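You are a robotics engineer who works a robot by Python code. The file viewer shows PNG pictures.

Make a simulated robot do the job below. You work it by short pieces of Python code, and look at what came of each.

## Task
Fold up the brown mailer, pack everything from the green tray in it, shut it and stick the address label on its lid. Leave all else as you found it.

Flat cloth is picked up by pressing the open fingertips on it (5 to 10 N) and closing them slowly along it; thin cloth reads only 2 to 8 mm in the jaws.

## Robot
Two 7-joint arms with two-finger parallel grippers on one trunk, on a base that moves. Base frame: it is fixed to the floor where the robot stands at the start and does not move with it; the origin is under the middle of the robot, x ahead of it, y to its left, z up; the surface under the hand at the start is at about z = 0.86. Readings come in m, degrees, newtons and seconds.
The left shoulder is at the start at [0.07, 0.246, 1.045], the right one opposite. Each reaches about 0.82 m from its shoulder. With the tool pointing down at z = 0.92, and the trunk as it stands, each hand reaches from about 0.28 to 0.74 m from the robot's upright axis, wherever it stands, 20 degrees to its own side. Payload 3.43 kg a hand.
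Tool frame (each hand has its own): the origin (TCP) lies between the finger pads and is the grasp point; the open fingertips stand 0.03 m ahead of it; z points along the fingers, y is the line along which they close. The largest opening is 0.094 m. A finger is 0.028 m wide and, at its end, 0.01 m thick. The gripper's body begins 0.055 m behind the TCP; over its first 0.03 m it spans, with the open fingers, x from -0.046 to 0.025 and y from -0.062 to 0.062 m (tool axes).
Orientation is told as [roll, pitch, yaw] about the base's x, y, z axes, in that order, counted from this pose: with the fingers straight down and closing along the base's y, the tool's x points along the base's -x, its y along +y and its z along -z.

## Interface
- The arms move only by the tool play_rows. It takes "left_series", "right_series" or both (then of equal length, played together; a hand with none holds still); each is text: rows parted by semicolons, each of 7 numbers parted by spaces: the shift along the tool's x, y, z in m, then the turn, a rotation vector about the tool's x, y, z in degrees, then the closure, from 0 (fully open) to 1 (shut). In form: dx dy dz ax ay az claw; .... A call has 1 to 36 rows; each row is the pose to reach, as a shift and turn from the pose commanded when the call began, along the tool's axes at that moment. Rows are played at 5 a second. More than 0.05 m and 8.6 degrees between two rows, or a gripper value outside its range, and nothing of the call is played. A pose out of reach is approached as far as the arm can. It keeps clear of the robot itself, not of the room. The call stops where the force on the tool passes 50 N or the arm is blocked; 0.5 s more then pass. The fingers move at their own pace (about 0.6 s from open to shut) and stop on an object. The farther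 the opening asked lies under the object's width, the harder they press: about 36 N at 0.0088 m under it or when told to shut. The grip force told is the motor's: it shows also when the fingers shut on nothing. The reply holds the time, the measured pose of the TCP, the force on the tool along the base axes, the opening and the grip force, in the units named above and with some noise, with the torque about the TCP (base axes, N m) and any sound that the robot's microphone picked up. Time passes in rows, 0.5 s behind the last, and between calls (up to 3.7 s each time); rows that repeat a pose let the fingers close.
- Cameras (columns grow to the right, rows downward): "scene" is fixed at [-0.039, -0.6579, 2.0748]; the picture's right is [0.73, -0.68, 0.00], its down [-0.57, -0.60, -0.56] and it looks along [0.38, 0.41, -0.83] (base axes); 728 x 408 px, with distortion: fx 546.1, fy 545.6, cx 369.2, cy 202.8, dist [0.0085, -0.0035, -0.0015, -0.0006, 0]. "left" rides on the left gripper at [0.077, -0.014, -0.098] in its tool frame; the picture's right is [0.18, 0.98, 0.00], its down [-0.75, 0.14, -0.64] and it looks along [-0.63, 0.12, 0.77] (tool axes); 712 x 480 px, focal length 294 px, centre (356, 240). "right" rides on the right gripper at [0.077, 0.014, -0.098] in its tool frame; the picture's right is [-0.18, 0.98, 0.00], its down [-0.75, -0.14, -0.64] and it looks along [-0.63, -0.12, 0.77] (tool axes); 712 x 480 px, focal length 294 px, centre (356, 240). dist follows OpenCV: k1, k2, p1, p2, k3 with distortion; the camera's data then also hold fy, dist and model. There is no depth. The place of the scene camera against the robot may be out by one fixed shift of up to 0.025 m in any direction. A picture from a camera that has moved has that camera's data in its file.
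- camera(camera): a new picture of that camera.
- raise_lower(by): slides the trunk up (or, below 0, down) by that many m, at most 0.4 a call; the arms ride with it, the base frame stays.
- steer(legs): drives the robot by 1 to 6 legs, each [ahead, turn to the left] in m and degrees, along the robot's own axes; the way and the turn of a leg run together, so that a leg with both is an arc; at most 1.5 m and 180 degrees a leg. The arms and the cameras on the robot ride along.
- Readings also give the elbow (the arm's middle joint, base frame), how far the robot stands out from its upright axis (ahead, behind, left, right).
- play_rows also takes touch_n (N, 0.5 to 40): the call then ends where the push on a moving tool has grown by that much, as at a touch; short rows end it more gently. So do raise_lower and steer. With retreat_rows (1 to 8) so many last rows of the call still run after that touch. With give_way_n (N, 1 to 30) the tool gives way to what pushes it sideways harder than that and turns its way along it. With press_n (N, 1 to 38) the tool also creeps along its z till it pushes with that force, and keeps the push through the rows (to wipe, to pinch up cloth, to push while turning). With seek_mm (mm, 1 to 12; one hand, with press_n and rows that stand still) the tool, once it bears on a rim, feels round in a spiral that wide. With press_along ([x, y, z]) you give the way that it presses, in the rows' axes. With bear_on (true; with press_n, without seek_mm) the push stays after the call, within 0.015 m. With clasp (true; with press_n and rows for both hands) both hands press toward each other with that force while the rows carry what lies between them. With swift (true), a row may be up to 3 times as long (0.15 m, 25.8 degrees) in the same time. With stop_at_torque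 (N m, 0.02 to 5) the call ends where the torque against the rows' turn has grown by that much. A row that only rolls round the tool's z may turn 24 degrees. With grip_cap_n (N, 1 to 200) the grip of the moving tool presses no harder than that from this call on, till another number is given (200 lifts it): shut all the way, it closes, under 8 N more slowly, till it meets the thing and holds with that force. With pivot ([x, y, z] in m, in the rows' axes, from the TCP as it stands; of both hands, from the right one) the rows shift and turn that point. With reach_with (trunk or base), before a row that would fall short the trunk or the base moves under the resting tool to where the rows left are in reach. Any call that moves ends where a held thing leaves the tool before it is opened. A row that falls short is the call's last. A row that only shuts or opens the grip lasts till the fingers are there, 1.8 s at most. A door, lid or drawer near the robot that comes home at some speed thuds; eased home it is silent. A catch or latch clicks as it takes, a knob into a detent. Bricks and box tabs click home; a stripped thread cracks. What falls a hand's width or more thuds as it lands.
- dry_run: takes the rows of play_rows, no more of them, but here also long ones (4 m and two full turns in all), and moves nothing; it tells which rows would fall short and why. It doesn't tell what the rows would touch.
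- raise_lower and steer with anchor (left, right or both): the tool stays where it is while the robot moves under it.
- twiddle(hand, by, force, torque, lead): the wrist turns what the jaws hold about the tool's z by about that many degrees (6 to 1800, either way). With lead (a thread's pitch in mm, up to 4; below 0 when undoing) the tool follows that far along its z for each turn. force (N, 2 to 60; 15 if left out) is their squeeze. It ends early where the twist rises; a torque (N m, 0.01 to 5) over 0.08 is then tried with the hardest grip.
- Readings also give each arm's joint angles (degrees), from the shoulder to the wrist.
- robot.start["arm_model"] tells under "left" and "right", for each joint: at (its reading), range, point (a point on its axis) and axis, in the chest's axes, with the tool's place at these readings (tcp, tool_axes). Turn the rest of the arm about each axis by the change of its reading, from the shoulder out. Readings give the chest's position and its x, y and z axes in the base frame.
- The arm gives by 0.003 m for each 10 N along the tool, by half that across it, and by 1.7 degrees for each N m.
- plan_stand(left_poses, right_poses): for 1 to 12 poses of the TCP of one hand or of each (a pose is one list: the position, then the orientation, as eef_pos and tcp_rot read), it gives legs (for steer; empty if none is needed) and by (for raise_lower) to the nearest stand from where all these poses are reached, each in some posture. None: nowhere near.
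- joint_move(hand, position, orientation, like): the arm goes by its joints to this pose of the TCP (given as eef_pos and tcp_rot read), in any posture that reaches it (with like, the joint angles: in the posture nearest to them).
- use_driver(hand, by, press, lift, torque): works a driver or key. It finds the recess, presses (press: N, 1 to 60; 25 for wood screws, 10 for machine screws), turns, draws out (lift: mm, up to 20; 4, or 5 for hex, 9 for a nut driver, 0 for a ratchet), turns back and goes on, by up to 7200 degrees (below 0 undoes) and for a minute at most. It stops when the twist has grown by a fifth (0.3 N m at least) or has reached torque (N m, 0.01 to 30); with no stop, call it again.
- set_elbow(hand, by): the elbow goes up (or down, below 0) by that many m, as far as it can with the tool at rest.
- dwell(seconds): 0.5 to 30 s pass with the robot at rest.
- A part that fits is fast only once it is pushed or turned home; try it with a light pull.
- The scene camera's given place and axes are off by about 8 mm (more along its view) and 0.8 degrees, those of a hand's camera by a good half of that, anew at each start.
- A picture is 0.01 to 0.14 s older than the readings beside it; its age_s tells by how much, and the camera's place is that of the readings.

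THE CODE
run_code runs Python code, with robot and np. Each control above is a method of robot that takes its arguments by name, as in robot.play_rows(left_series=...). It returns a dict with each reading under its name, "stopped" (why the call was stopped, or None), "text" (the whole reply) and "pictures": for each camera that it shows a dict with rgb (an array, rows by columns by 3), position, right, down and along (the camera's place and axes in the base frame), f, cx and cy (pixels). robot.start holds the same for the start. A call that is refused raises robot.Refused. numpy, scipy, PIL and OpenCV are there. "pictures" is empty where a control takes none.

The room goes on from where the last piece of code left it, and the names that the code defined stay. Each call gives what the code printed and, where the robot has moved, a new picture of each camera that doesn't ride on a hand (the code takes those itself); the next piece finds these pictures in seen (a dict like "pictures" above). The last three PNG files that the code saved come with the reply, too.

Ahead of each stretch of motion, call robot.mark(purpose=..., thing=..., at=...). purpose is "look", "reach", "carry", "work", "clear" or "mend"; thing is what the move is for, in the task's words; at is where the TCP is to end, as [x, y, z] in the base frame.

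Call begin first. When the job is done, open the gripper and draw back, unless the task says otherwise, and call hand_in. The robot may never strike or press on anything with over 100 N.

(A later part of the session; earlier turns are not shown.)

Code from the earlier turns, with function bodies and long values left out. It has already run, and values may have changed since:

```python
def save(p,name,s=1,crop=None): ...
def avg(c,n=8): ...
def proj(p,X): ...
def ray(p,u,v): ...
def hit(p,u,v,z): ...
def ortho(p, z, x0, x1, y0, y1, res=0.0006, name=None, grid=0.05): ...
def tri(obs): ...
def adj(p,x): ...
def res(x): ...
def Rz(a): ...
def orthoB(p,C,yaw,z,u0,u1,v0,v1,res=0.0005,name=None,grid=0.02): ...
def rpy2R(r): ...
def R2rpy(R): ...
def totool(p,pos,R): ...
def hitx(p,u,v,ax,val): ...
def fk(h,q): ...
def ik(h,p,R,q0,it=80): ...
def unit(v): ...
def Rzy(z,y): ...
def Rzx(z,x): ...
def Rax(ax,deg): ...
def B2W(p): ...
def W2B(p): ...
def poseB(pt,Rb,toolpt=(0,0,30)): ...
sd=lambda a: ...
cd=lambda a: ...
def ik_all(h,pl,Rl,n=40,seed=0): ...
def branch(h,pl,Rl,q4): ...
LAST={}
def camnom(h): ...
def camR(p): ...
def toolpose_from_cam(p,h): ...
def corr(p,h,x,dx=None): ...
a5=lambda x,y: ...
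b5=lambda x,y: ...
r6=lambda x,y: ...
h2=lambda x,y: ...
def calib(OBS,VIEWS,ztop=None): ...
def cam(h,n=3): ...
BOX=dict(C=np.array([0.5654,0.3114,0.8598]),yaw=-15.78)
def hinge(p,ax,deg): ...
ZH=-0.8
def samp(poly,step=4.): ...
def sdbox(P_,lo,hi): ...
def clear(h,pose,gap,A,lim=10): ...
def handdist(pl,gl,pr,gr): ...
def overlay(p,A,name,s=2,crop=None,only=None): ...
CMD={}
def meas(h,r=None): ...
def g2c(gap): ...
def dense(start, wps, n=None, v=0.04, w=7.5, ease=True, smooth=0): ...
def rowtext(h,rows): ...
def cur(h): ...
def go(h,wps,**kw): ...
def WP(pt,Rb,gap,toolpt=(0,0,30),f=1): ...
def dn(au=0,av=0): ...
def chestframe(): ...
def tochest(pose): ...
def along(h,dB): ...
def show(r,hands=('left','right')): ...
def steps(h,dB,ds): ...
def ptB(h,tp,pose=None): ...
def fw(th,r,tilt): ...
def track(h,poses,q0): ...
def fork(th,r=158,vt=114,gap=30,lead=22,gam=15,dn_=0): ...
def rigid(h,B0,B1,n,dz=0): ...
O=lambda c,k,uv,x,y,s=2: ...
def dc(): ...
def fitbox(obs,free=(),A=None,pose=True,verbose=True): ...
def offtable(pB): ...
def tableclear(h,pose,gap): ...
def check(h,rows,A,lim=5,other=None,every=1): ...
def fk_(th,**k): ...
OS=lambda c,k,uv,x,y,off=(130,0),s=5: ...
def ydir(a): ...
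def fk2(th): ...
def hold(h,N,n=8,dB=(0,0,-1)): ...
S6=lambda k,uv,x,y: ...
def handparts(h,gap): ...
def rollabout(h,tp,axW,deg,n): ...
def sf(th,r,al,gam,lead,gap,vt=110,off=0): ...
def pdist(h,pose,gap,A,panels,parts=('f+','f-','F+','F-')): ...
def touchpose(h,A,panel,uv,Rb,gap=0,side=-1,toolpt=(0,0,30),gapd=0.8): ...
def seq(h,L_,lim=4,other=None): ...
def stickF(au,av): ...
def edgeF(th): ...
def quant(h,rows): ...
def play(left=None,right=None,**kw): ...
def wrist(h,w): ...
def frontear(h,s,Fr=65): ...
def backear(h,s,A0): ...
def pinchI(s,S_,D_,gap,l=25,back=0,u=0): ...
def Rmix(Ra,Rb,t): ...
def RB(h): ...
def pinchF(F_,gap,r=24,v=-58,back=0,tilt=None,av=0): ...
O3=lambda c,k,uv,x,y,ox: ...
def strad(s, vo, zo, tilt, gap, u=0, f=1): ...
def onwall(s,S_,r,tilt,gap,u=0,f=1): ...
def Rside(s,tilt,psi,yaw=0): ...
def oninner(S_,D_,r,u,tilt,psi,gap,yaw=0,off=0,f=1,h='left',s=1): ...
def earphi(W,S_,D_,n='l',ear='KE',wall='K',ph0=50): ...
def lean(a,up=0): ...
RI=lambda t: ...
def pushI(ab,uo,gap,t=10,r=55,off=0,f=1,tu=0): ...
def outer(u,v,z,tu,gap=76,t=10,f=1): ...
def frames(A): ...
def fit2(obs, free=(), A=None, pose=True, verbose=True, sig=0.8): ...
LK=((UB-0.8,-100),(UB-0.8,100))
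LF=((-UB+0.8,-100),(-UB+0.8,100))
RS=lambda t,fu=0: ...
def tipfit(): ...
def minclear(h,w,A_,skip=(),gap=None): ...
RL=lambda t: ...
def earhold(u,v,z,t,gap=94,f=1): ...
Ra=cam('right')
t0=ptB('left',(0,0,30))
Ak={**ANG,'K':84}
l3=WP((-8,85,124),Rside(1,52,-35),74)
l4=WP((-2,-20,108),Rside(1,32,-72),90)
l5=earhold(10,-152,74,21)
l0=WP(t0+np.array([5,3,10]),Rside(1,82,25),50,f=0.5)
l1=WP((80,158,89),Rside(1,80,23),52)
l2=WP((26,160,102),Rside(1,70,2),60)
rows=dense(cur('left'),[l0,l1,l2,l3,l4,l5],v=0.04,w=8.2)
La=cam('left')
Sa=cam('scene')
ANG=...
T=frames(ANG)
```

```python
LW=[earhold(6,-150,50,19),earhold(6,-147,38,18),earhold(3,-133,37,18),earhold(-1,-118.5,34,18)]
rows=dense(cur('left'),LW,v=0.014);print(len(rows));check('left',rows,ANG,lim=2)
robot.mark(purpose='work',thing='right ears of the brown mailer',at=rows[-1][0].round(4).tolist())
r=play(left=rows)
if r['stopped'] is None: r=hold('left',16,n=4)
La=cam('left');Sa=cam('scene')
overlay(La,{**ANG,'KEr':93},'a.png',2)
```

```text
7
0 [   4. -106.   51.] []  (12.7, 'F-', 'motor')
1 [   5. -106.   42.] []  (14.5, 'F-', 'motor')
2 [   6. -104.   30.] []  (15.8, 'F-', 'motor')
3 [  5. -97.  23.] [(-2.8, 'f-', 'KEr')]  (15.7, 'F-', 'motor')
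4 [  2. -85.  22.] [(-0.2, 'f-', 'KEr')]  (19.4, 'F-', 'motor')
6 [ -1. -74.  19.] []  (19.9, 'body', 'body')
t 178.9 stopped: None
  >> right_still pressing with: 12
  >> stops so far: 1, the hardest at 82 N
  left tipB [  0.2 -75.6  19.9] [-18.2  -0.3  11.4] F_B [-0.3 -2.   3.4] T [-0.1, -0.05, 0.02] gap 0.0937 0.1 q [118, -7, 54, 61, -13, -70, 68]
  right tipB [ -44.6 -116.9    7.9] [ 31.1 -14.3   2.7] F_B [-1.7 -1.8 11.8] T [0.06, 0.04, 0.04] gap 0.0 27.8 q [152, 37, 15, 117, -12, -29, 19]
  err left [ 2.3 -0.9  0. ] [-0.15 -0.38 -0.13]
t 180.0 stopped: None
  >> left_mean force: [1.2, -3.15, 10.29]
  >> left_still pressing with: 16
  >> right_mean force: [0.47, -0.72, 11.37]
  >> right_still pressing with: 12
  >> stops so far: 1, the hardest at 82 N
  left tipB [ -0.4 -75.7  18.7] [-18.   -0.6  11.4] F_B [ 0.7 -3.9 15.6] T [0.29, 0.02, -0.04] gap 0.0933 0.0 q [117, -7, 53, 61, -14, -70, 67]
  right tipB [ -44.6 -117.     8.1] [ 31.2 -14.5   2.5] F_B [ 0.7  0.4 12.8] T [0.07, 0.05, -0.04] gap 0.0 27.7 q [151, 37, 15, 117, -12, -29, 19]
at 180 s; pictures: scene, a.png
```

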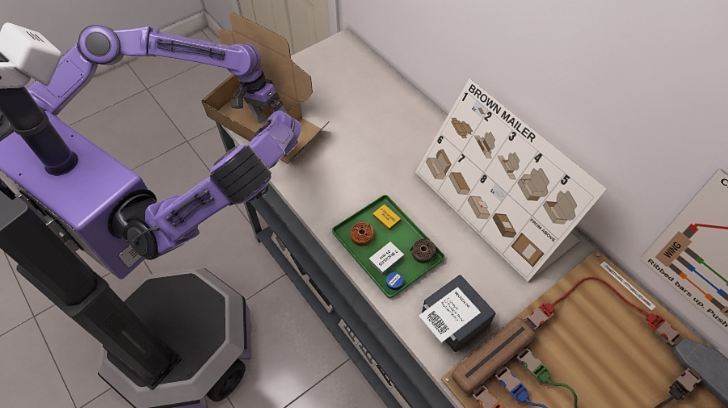

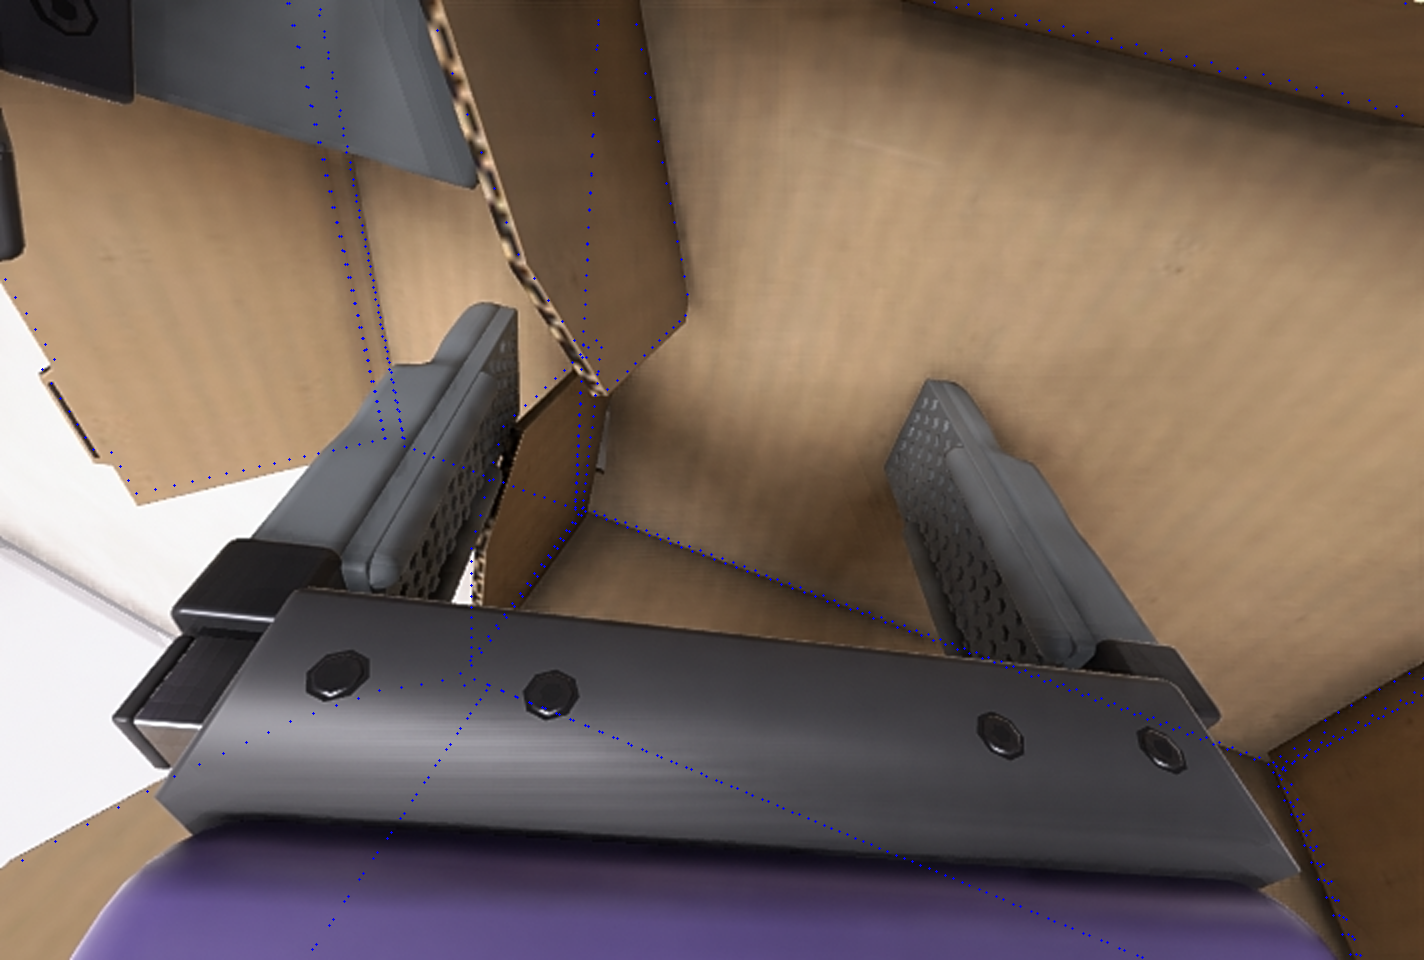

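```python
ANG.update(KEr=95,FEr=96)
def onIr(S_,D_,r,u,tilt,off=0,f=1):
    A_={**ANG,'Sr':S_,'Dr':D_};T=frames(A_)['Ir'];Rb=RS(tilt)
    P_=(T@np.array([u,-(194.3+r),ZH,1]))[:3];nn=-T[:3,2];d0=35.
    for i in range(40):
        w=WP(P_+d0*nn,Rb,0,(0,-10,30));d=pdist('right',w,0,A_,['Ir','Mr'])-1.2
        if d<0.1:break
        d0-=d
    return WP(P_+(d0+off)*nn,Rb,0,(0,-10,30),f),A_
OUT=[WP((-44,-126,19),RS(30,17),0,f=0.5),WP((-42,-168,58),RS(32,12),0),WP((-34,-222,88),RS(38,6),0),WP((-28,-256,72),RS(46,2),0),WP((-28,-248,42),RS(53),0)]
ARC=[onIr(0,58,14,-28,55,off=5),onIr(2,66,14,-28,56),onIr(14,69,15,-28,59),onIr(28,70,18,-28,63),onIr(43,71,20,-28,67),onIr(58,72,21,-28,71)]
ARC2=[onIr(70,74,21,-28,75),onIr(81,80,22,-28,79),onIr(90,90,23,-28,82),onIr(90,96,23,-28,82)]
rowsR=dense(cur('right'),OUT+[ARC[0][0]],v=0.03);print(len(rowsR));check('right',rowsR,ANG,lim=6)
seq('right',ARC+ARC2,lim=8)
PIN=ptB('left',(0,57,30),meas('left'));print(PIN)
def lpin(t,gap): return WP(PIN,RL(t),gap,(0,gap/2+10,30))
for (w,A_),t,g in zip(ARC[3:]+ARC2,(18,22,27,36,38,38,38),(94,94,94,50,10,10,10)):
    wl=lpin(t,g);print(A_['Sr'],t,g,np.round(ptB('left',(0,-g/2,30),wl)),[c for c in clear('left',wl[:2],g,A_,20) if c[2] not in('B','table')][:4],handdist(wl[:2],g,w[:2],0))
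for x in track('right',[OUT[2],ARC[0][0],ARC[3][0],ARC2[-1][0]],LAST['right_joint angles']): print(x)
```

```text
12
0 [ -44. -119.    5.] [(-2.5, 'f+', 'FEr'), (-0.5, 'f-', 'Sr'), (1.4, 'f-', 'B'), (3.1, 'F+', 'FEr')] (-1.7, 'f-') (17.9, 'body', 'body')
1 [ -44. -124.   14.] [(0.6, 'f+', 'FEr')]  (18.1, 'f-', 'f+')
2 [ -43. -139.   31.] []  (17.2, 'f-', 'f+')
11 [ -28. -216.    9.] [] (2.7, 'f-') 
0 [ -28 -216    9] [(6.2, 'f+', 'Ir')] (2.7, 'f-') 
1 [ -28 -209   20] [(1.2, 'f+', 'Ir')]  
2 [ -28 -200   43] [(1.3, 'f+', 'Ir'), (7.1, 'f-', 'Ir')]  
3 [ -28 -183   65] [(1.3, 'f+', 'Ir'), (4.4, 'f-', 'Ir')]  
4 [ -28 -160   81] [(1.2, 'f-', 'Ir'), (1.4, 'f+', 'Ir')]  
5 [ -28 -139   90] [(1.2, 'f-', 'Ir'), (4.6, 'f+', 'Ir')]  (22.8, 'F-', 'f+')
6 [ -28 -121   93] [(1.3, 'f-', 'Ir'), (7.3, 'f+', 'Ir')]  (6.7, 'F-', 'f-')
7 [ -28 -104   91] [(1.2, 'f-', 'Ir')]  (-1.1, 'F-', 'f+')
8 [-28 -90  84] [(1.2, 'f-', 'Ir'), (4.2, 'f-', 'Mr'), (5.5, 'F-', 'Mr'), (5.6, 'F-', 'Sr')]  (-1.0, 'F-', 'f+')
9 [-28 -90  81] [(1.2, 'f-', 'Ir'), (2.0, 'f-', 'Mr'), (3.5, 'F-', 'Mr'), (3.5, 'F-', 'Sr')]  (-1.0, 'F-', 'f+')
[  1.2601 -20.6048   1.058 ]
28 18 94 [   1. -120.   33.] [(1.8, 'f-', 'KEr'), (3.1, 'f-', 'FEr'), (4.6, 'F-', 'FEr'), (5.4, 'F-', 'KEr')] (54.4, 'F-', 'f+')
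43 22 94 [   1. -117.   40.] [(0.4, 'f-', 'KEr'), (1.7, 'f-', 'FEr'), (11.2, 'F-', 'FEr'), (12.1, 'F-', 'KEr')] (39.5, 'F-', 'f+')
58 27 94 [   1. -113.   48.] [(-0.2, 'f-', 'KEr'), (0.5, 'f-', 'FEr'), (14.2, 'F-', 'Ir'), (19.8, 'F-', 'FEr')] (27.2, 'F-', 'f+')
70 36 50 [  1. -69.  36.] [] (61.9, 'F-', 'f-')
81 38 10 [  1. -36.  13.] [] (74.5, 'body', 'f+')
90 38 10 [  1. -36.  13.] [] (63.3, 'body', 'f+')
90 38 10 [  1. -36.  13.] [] (64.0, 'body', 'f+')
([152, 50, 17, 93, 7, -76, 21], np.float64(0.1))
([128, 55, 26, 83, 20, -81, 6], np.float64(0.2))
([130, 56, 30, 86, 26, -83, 9], np.float64(0.0))
([117, 55, 41, 92, 41, -75, -3], np.float64(0.0))
at 180 s; pictures: none, as the robot has not moved
```

```python
OUT[-1]=WP((-28,-246,44),RS(53),0)
ARC=[onIr(0,58,24,-28,55,off=5),onIr(3,66,21,-28,56),onIr(14,69,20,-28,59),onIr(28,70,20,-28,63),onIr(43,71,21,-28,67),onIr(58,72,21,-28,71)]
rowsR=dense(cur('right'),OUT+[ARC[0][0]],v=0.03);print(len(rowsR));check('right',rowsR[2:],ANG,lim=6)
robot.mark(purpose='reach',thing='right side of the brown mailer',at=rowsR[-1][0].round(4).tolist())
r=play(right=rowsR)
La=cam('left');Ra=cam('right')
overlay(La,ANG,'a.png',2);overlay(Ra,ANG,'b.png',2)
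```

```text
12
0 [ -43. -137.   29.] []  (16.8, 'f-', 'f+')
t 183.0 stopped: None
  >> left_still pressing with: 16
  >> stops so far: 1, the hardest at 82 N
  left tipB [ -0.5 -75.7  18.6] [-17.9  -0.6  11.3] F_B [-0.7 -3.3 15.9] T [0.27, -0.03, -0.05] gap 0.0934 0.1 q [118, -7, 53, 61, -14, -70, 68]
  right tipB [ -26.9 -220.1   16.7] [55.1  0.4 11.7] F_B [ 0.6 -0.  -1.1] T [0.0, 0.0, -0.02] gap 0.0 27.6 q [129, 54, 24, 83, 23, -83, 6]
  err right [ 1.   0.6 -1.4] [-0.05  0.43  0.07]
at 183 s; pictures: scene, a.png, b.png
```

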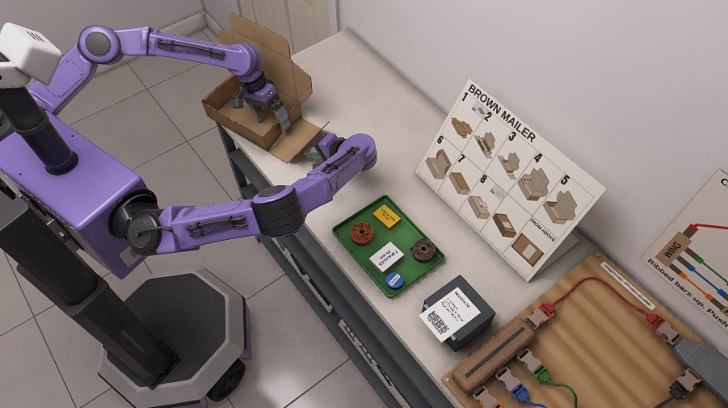

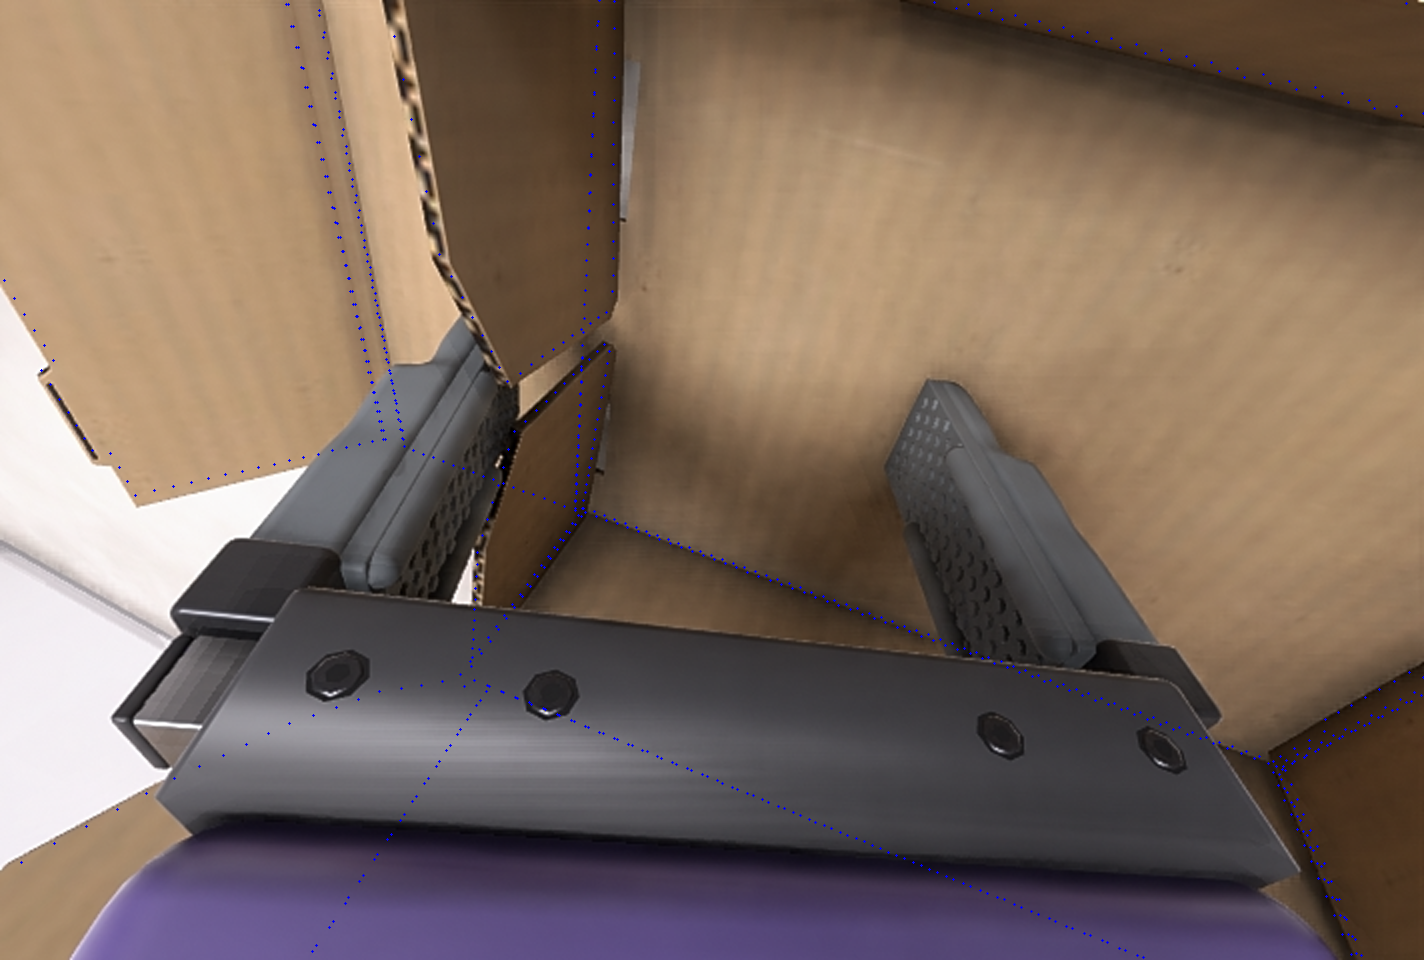

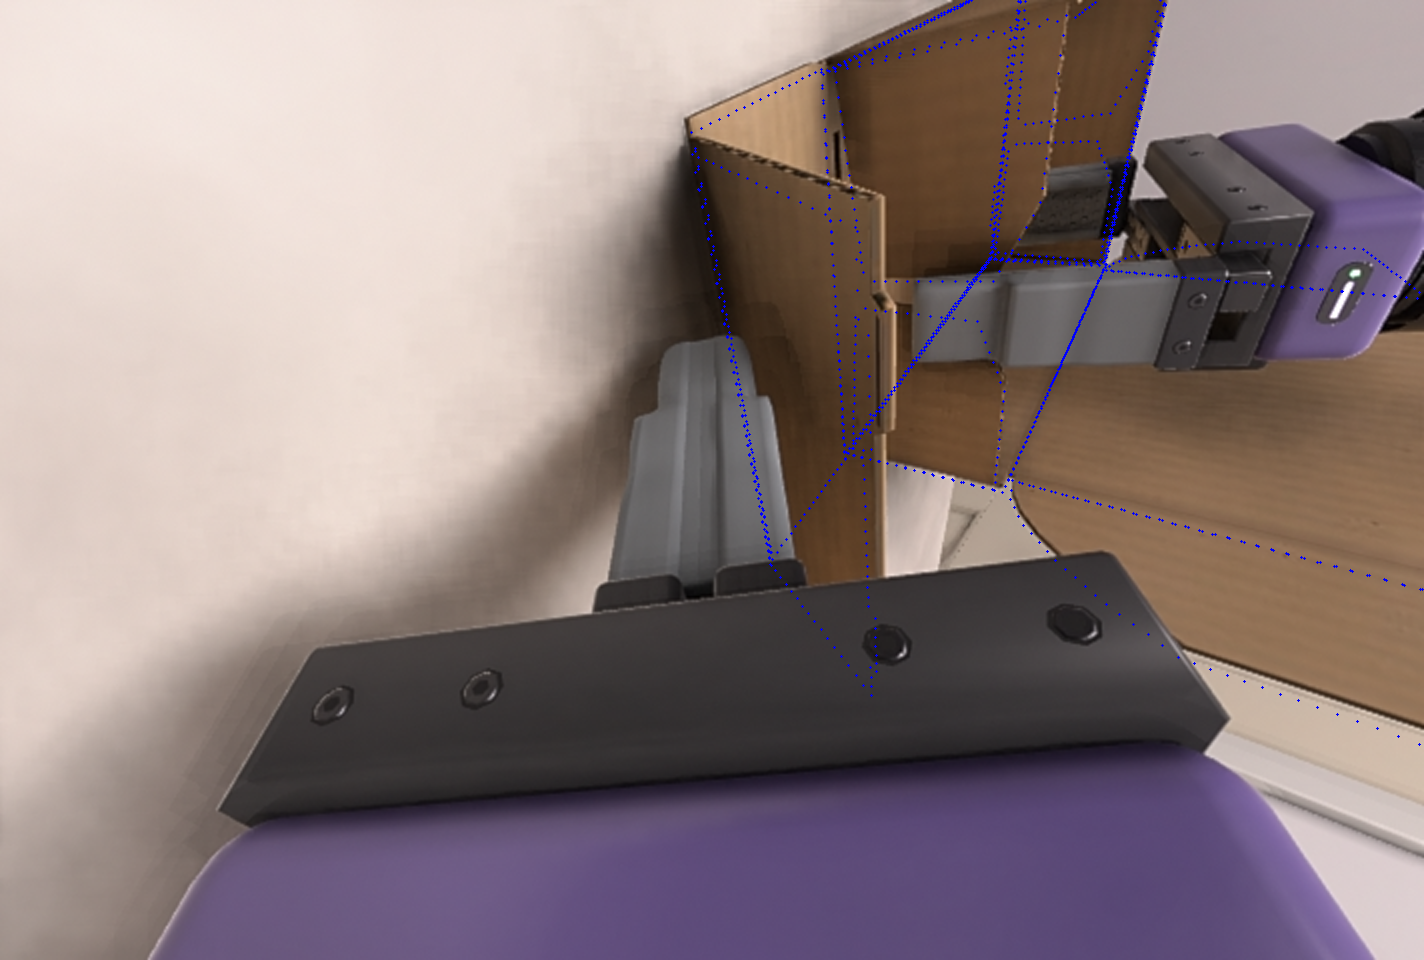

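```python
AXU=Rz(BOX['yaw'])@np.array([1.,0,0])
rowsR=dense(cur('right'),[w for w,_ in ARC[1:]],v=0.013);n=len(rowsR);print(n)
rowsL=[cur('left')]*(n-5)+rollabout('left',(0,57,30),AXU,-6,5)
robot.mark(purpose='work',thing='right side of the brown mailer',at=rowsR[-1][0].round(4).tolist())
r=play(left=rowsL,right=rowsR)
La=cam('left');Ra=cam('right')
A1={**ANG,'Sr':58,'Dr':72}
overlay(La,A1,'a.png',2);overlay(Ra,A1,'b.png',2)
```

```text
11
t 185.7 stopped: None
  >> stops so far: 1, the hardest at 82 N
  left tipB [  0.4 -72.2  23.1] [-23.6  -0.3  11.5] F_B [-0.5 -2.9 15.9] T [0.47, 0.13, -0.06] gap 0.093 0.0 q [118, -2, 55, 66, -14, -64, 64]
  right tipB [ -27.6 -138.7   89.2] [71.2  0.  11.6] F_B [ 0.1 -0.2  0.6] T [0.03, -0.01, -0.01] gap 0.0 27.4 q [129, 55, 32, 90, 34, -79, 6]
  err left [0.3 0.4 4.6] [ 0.33  0.42 -0.06]
  err right [-0.4  1.2 -1.2] [0.18 0.14 0.06]
at 186 s; pictures: scene, a.png, b.png
```

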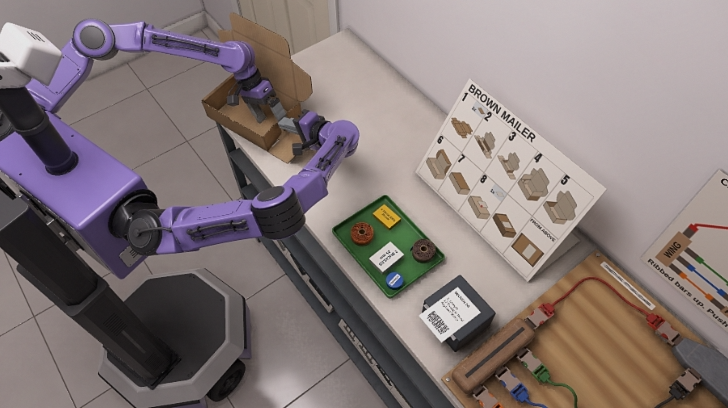

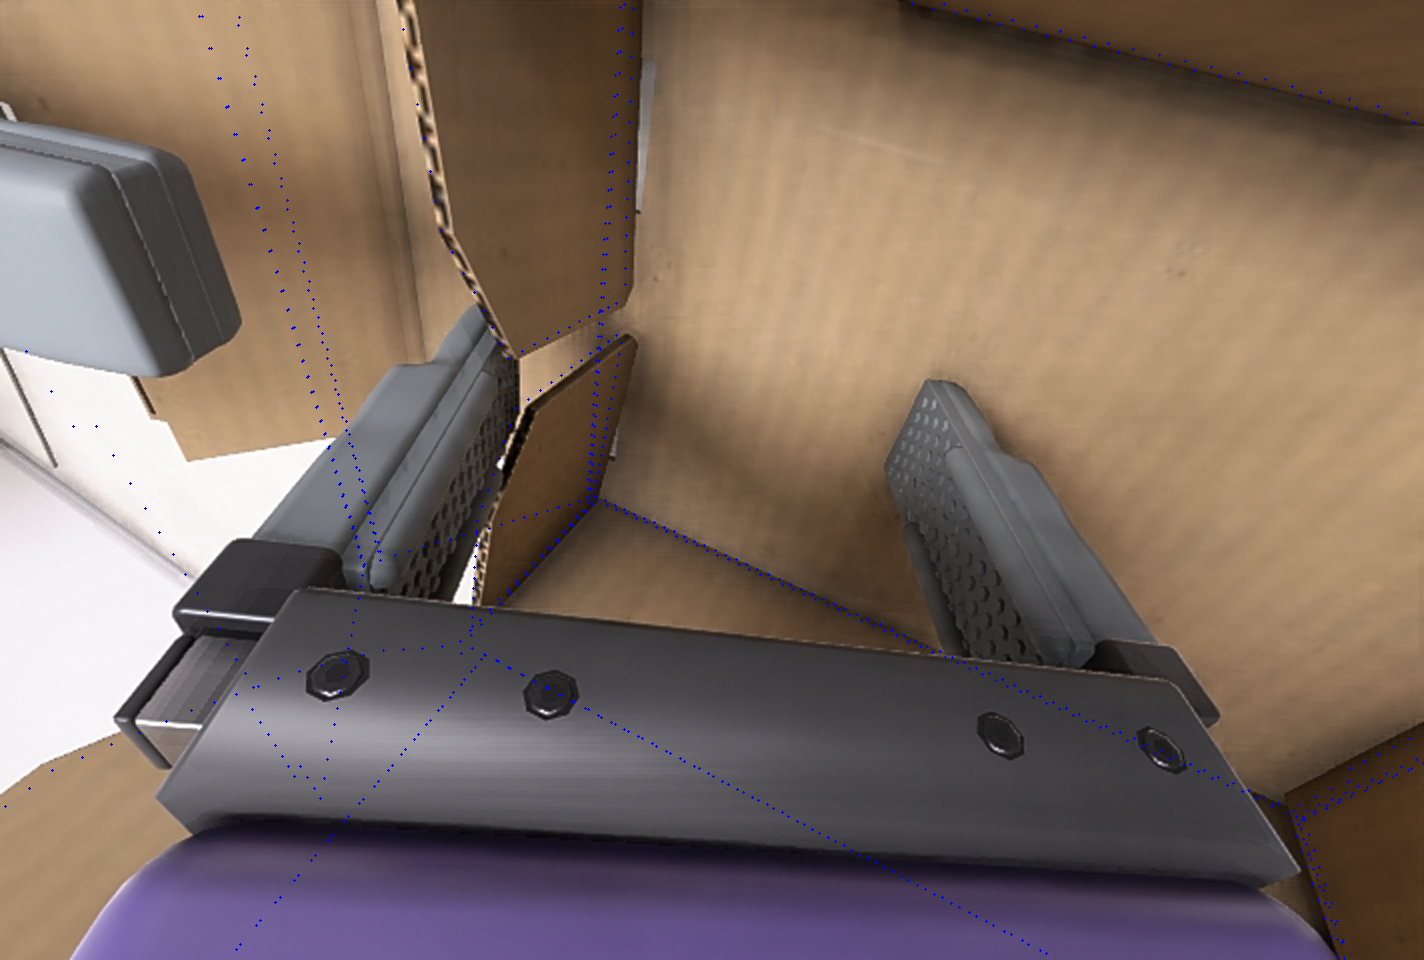

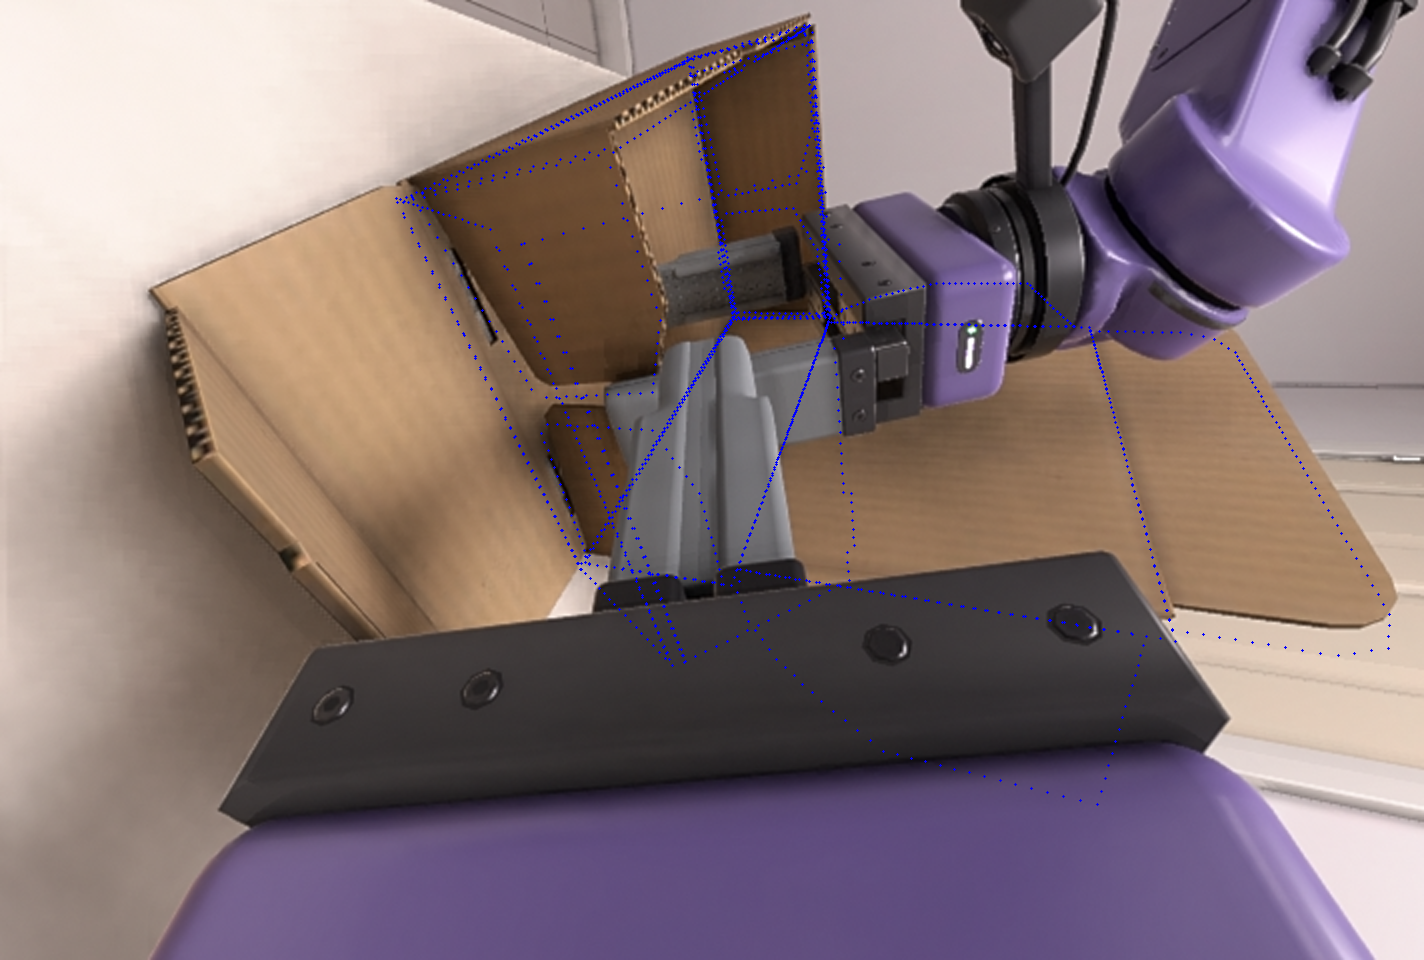

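```python
A1={**ANG,'Sr':3,'Dr':58}
A1=fit2([O(Ra,'Sr',(-77.5,-187.8,-0.8),150,292),O(Ra,'Ir',(-70.6,-261.4,-0.8),201,456),O(Ra,'Ir',(-55,-261.4,-0.8),289,556),O(Ra,'B',(-76.7,-117,-0.8),403,181),O(Ra,'B',(-25,-112),495,343),O(Ra,'F',(-143,-116,-0.8),614,128),O(Ra,'Sl',(-77.5,187.8,-0.8),813,24),
 O(La,'Ir',(70.6,-261.4),187,460),O(La,'B',(-25,-111),640,212),O(La,'B',(-57,-111),650,60),O(La,'B',(57,-111),613,458),O(La,'B',LK,603,501),O(La,'B',LK,900,628),O(La,'Sr',((-70,-187.8),(70,-187.8)),380,2),O(La,'Sr',((-70,-187.8),(70,-187.8)),420,335)],free=('Sr','Dr','F'),A=A1,sig=1.2)
ANG.update(A1)
overlay(La,A1,'a.png',2,only=('B','Sr','Ir','Mr'));overlay(Ra,A1,'b.png',2,only=('B','Sr','Ir','Mr','F'))
```

```text
d [-1.7  0.7 -0.4] box {'C': array([0.4792, 0.3623, 0.8612]), 'yaw': 11.227582627325559} {'Sr': 0.8, 'Dr': 60.9, 'F': 86.5} res [1.5 3.1 0.5 0.  0.1 1.3 2.3 0.8 0.7 2.4 1.7 0.9 2.8 2.7 0.4]
at 186 s; pictures: a.png, b.png
```

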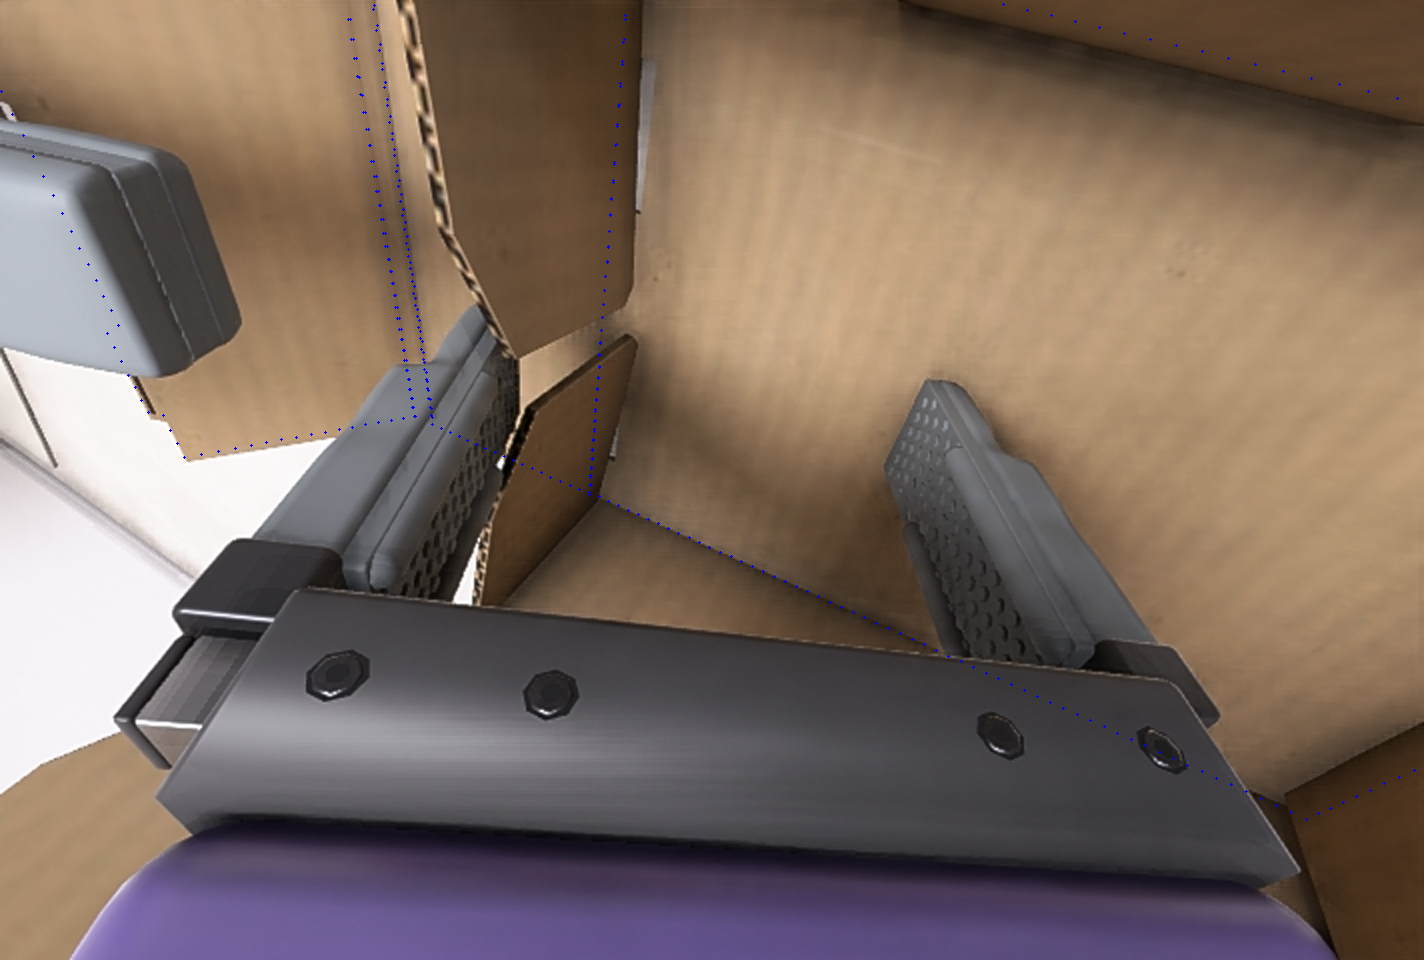

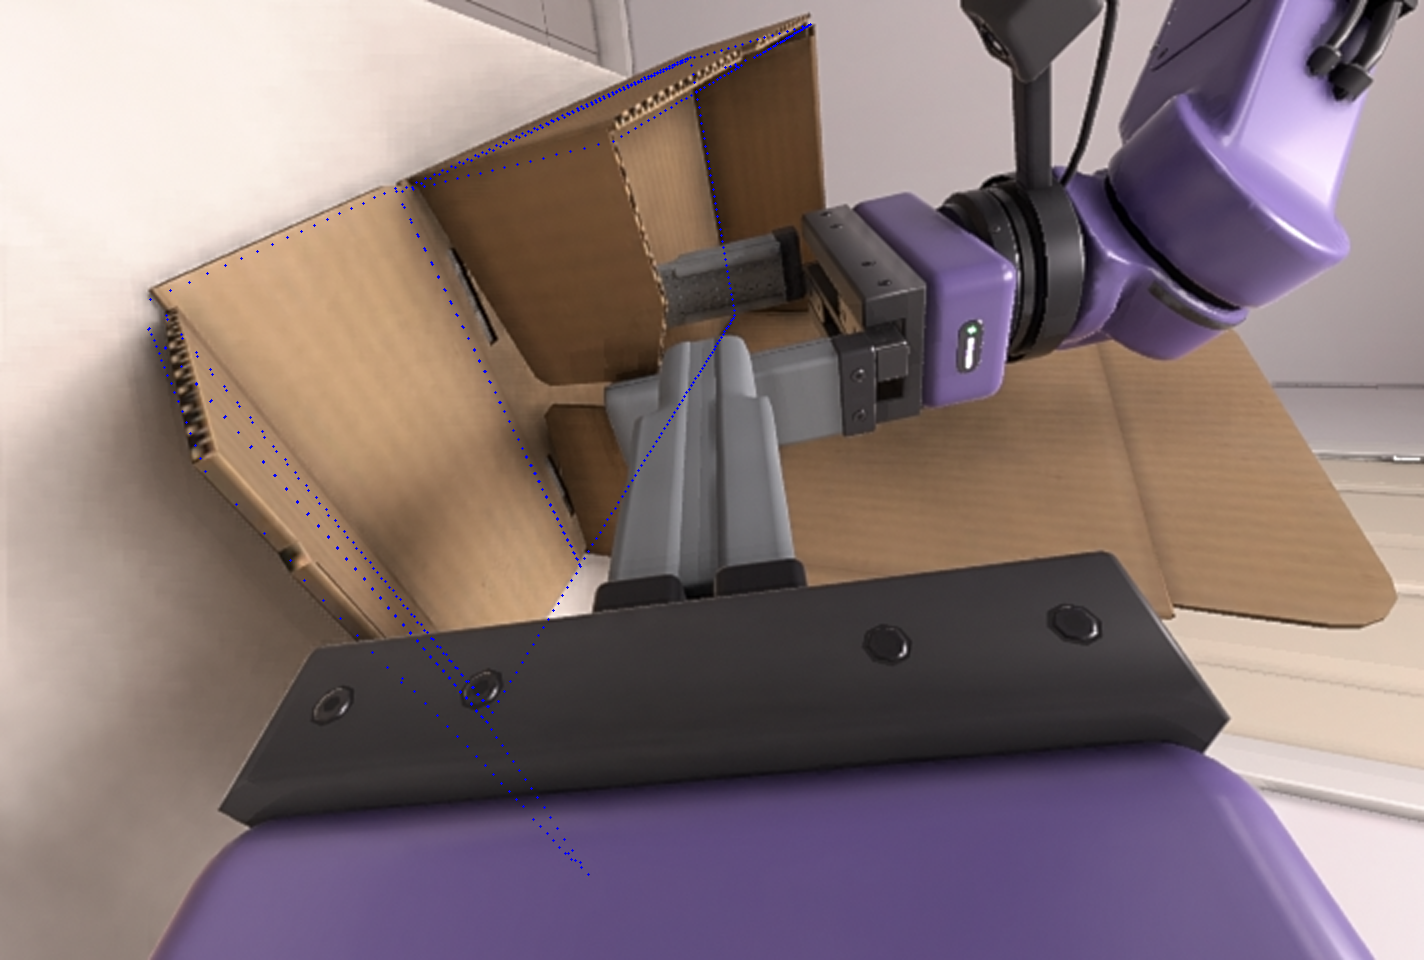

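```python
U0=-42
def kneeR(S_,D_,r,tilt,tp=-47,off=0,f=1,u=U0):
    A_={**ANG,'Sr':S_,'Dr':D_};T=frames(A_)['Ir']
    P_=(T@np.array([u,-(194.3+r),-1.6-off,1]))[:3]
    return WP(P_,RS(tilt),94,(0,tp,30),f),A_
a0=strad(-1,215,84,64,60,u=-34);a1=strad(-1,248,66,60,94,u=U0);a2=strad(-1,236,28,58,94,u=U0);a3=strad(-1,208,8.5,57,94,u=U0)
K1=[kneeR(0,63,7,57,f=0.5),kneeR(2,80,7.5,57,f=0.4),kneeR(10,84,7.5,59),kneeR(20,84,7.5,62),kneeR(32,83,7,65)]
rows=dense(cur('right'),[a0,a1,a2,a3],v=0.03);print(len(rows));check('right',rows,ANG,lim=5)
seq('right',K1,lim=5);print([np.round(ptB('right',(0,-47,30),w),1) for w,_ in K1])
robot.mark(purpose='mend',thing='right side of the brown mailer',at=rows[-1][0].round(4).tolist())
r=play(right=rows)
print(np.round(ptB('right',(0,-47,30),meas('right')),1))
Ra=cam('right');overlay(Ra,ANG,'a.png',2,only=('B','Sr','Ir','Mr','F'))
```

```text
8
7 [ -42. -182.   48.] [] (1.6, 'f-') 
0 [ -42 -172   48] [(1.4, 'f-', 'Ir')] (1.6, 'f-') 
1 [ -42 -169   53] [(1.7, 'f-', 'Ir')] (6.4, 'f-') 
2 [ -42 -167   64] [(1.4, 'f-', 'Ir'), (4.1, 'f-', 'Mr')]  
3 [ -42 -164   78] [(1.2, 'f-', 'Ir'), (2.6, 'f-', 'Mr')]  
4 [ -42 -157   91] [(0.8, 'f-', 'Ir'), (0.8, 'f-', 'Mr')]  
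[array([ -42. , -197.2,    8.5]), array([ -42. , -194.4,   13.3]), array([ -42. , -191. ,   23.8]), array([ -42. , -185.7,   36. ]), array([ -42. , -176.9,   48.7])]
t 187.9 stopped: None
  >> stops so far: 1, the hardest at 82 N
  left tipB [  4.5 -68.4  22. ] [-22.   -0.6  11.4] F_B [ 2.  11.8 12.9] T [1.12, 0.09, -0.09] gap 0.0941 0.2 q [118, -2, 54, 65, -14, -66, 64]
  right tipB [ -42.2 -192.2   47.2] [55.1  0.3 11. ] F_B [ -4.9 -18.3   1.6] T [-1.09, 0.01, -0.08] gap 0.0939 0.2 q [138, 56, 23, 92, 18, -77, 10]
  err right [-0.5 -8.1 -0.4] [-1.99 -0.01 -0.19]
[ -42.8 -218.     8.2]
at 188 s; pictures: scene, a.png
```

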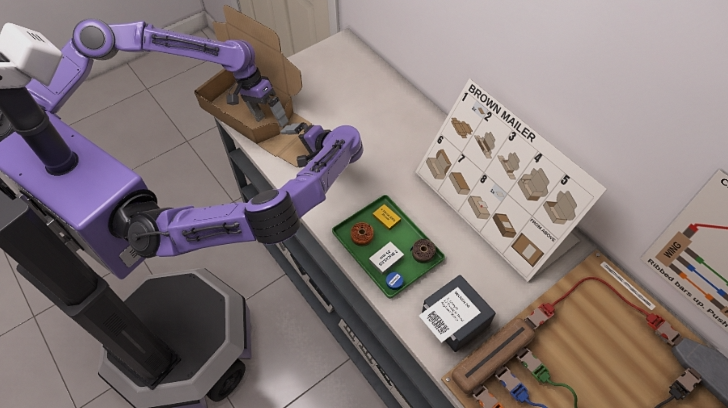

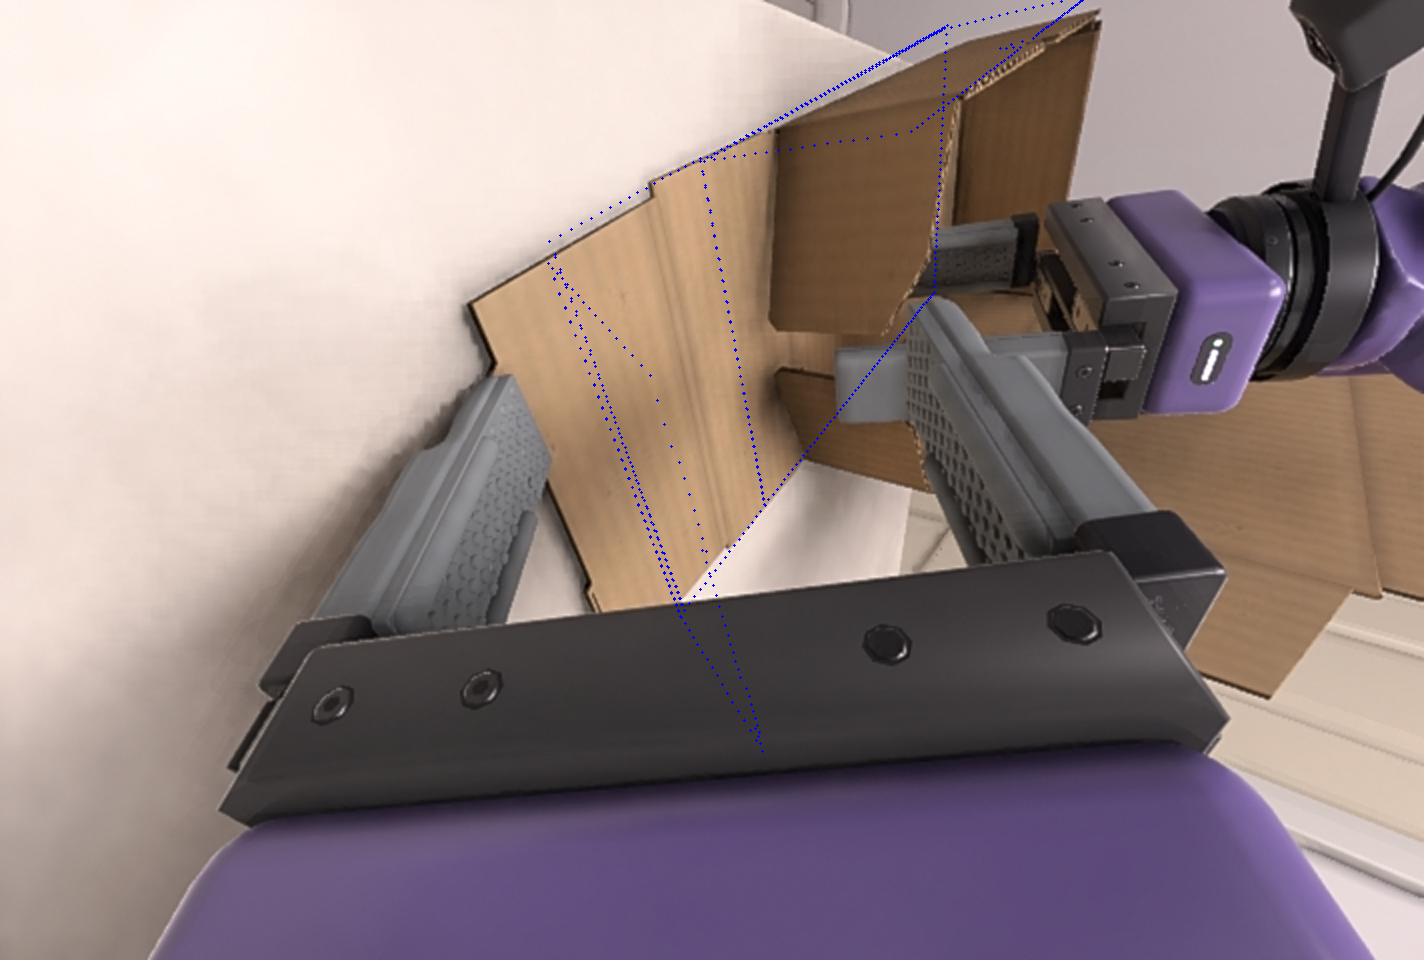

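```python
La=cam('left');Sa=cam('scene')
for w in rows: print(np.round(ptB('right',(0,-94*(1-w[2])/2-10,30),w),0),round(94*(1-w[2])))
save(La,'a.png',2);save(Sa,'b.png',5,crop=(130,0,370,180))
```

```text
[ -27. -151.   80.] 7
[ -29. -176.   78.] 27
[ -33. -211.   75.] 54
[ -39. -240.   64.] 81
[ -42. -248.   42.] 94
[ -42. -237.   17.] 94
[ -42. -219.    4.] 94
[ -42. -213.    0.] 94
at 188 s; pictures: a.png, b.png
```

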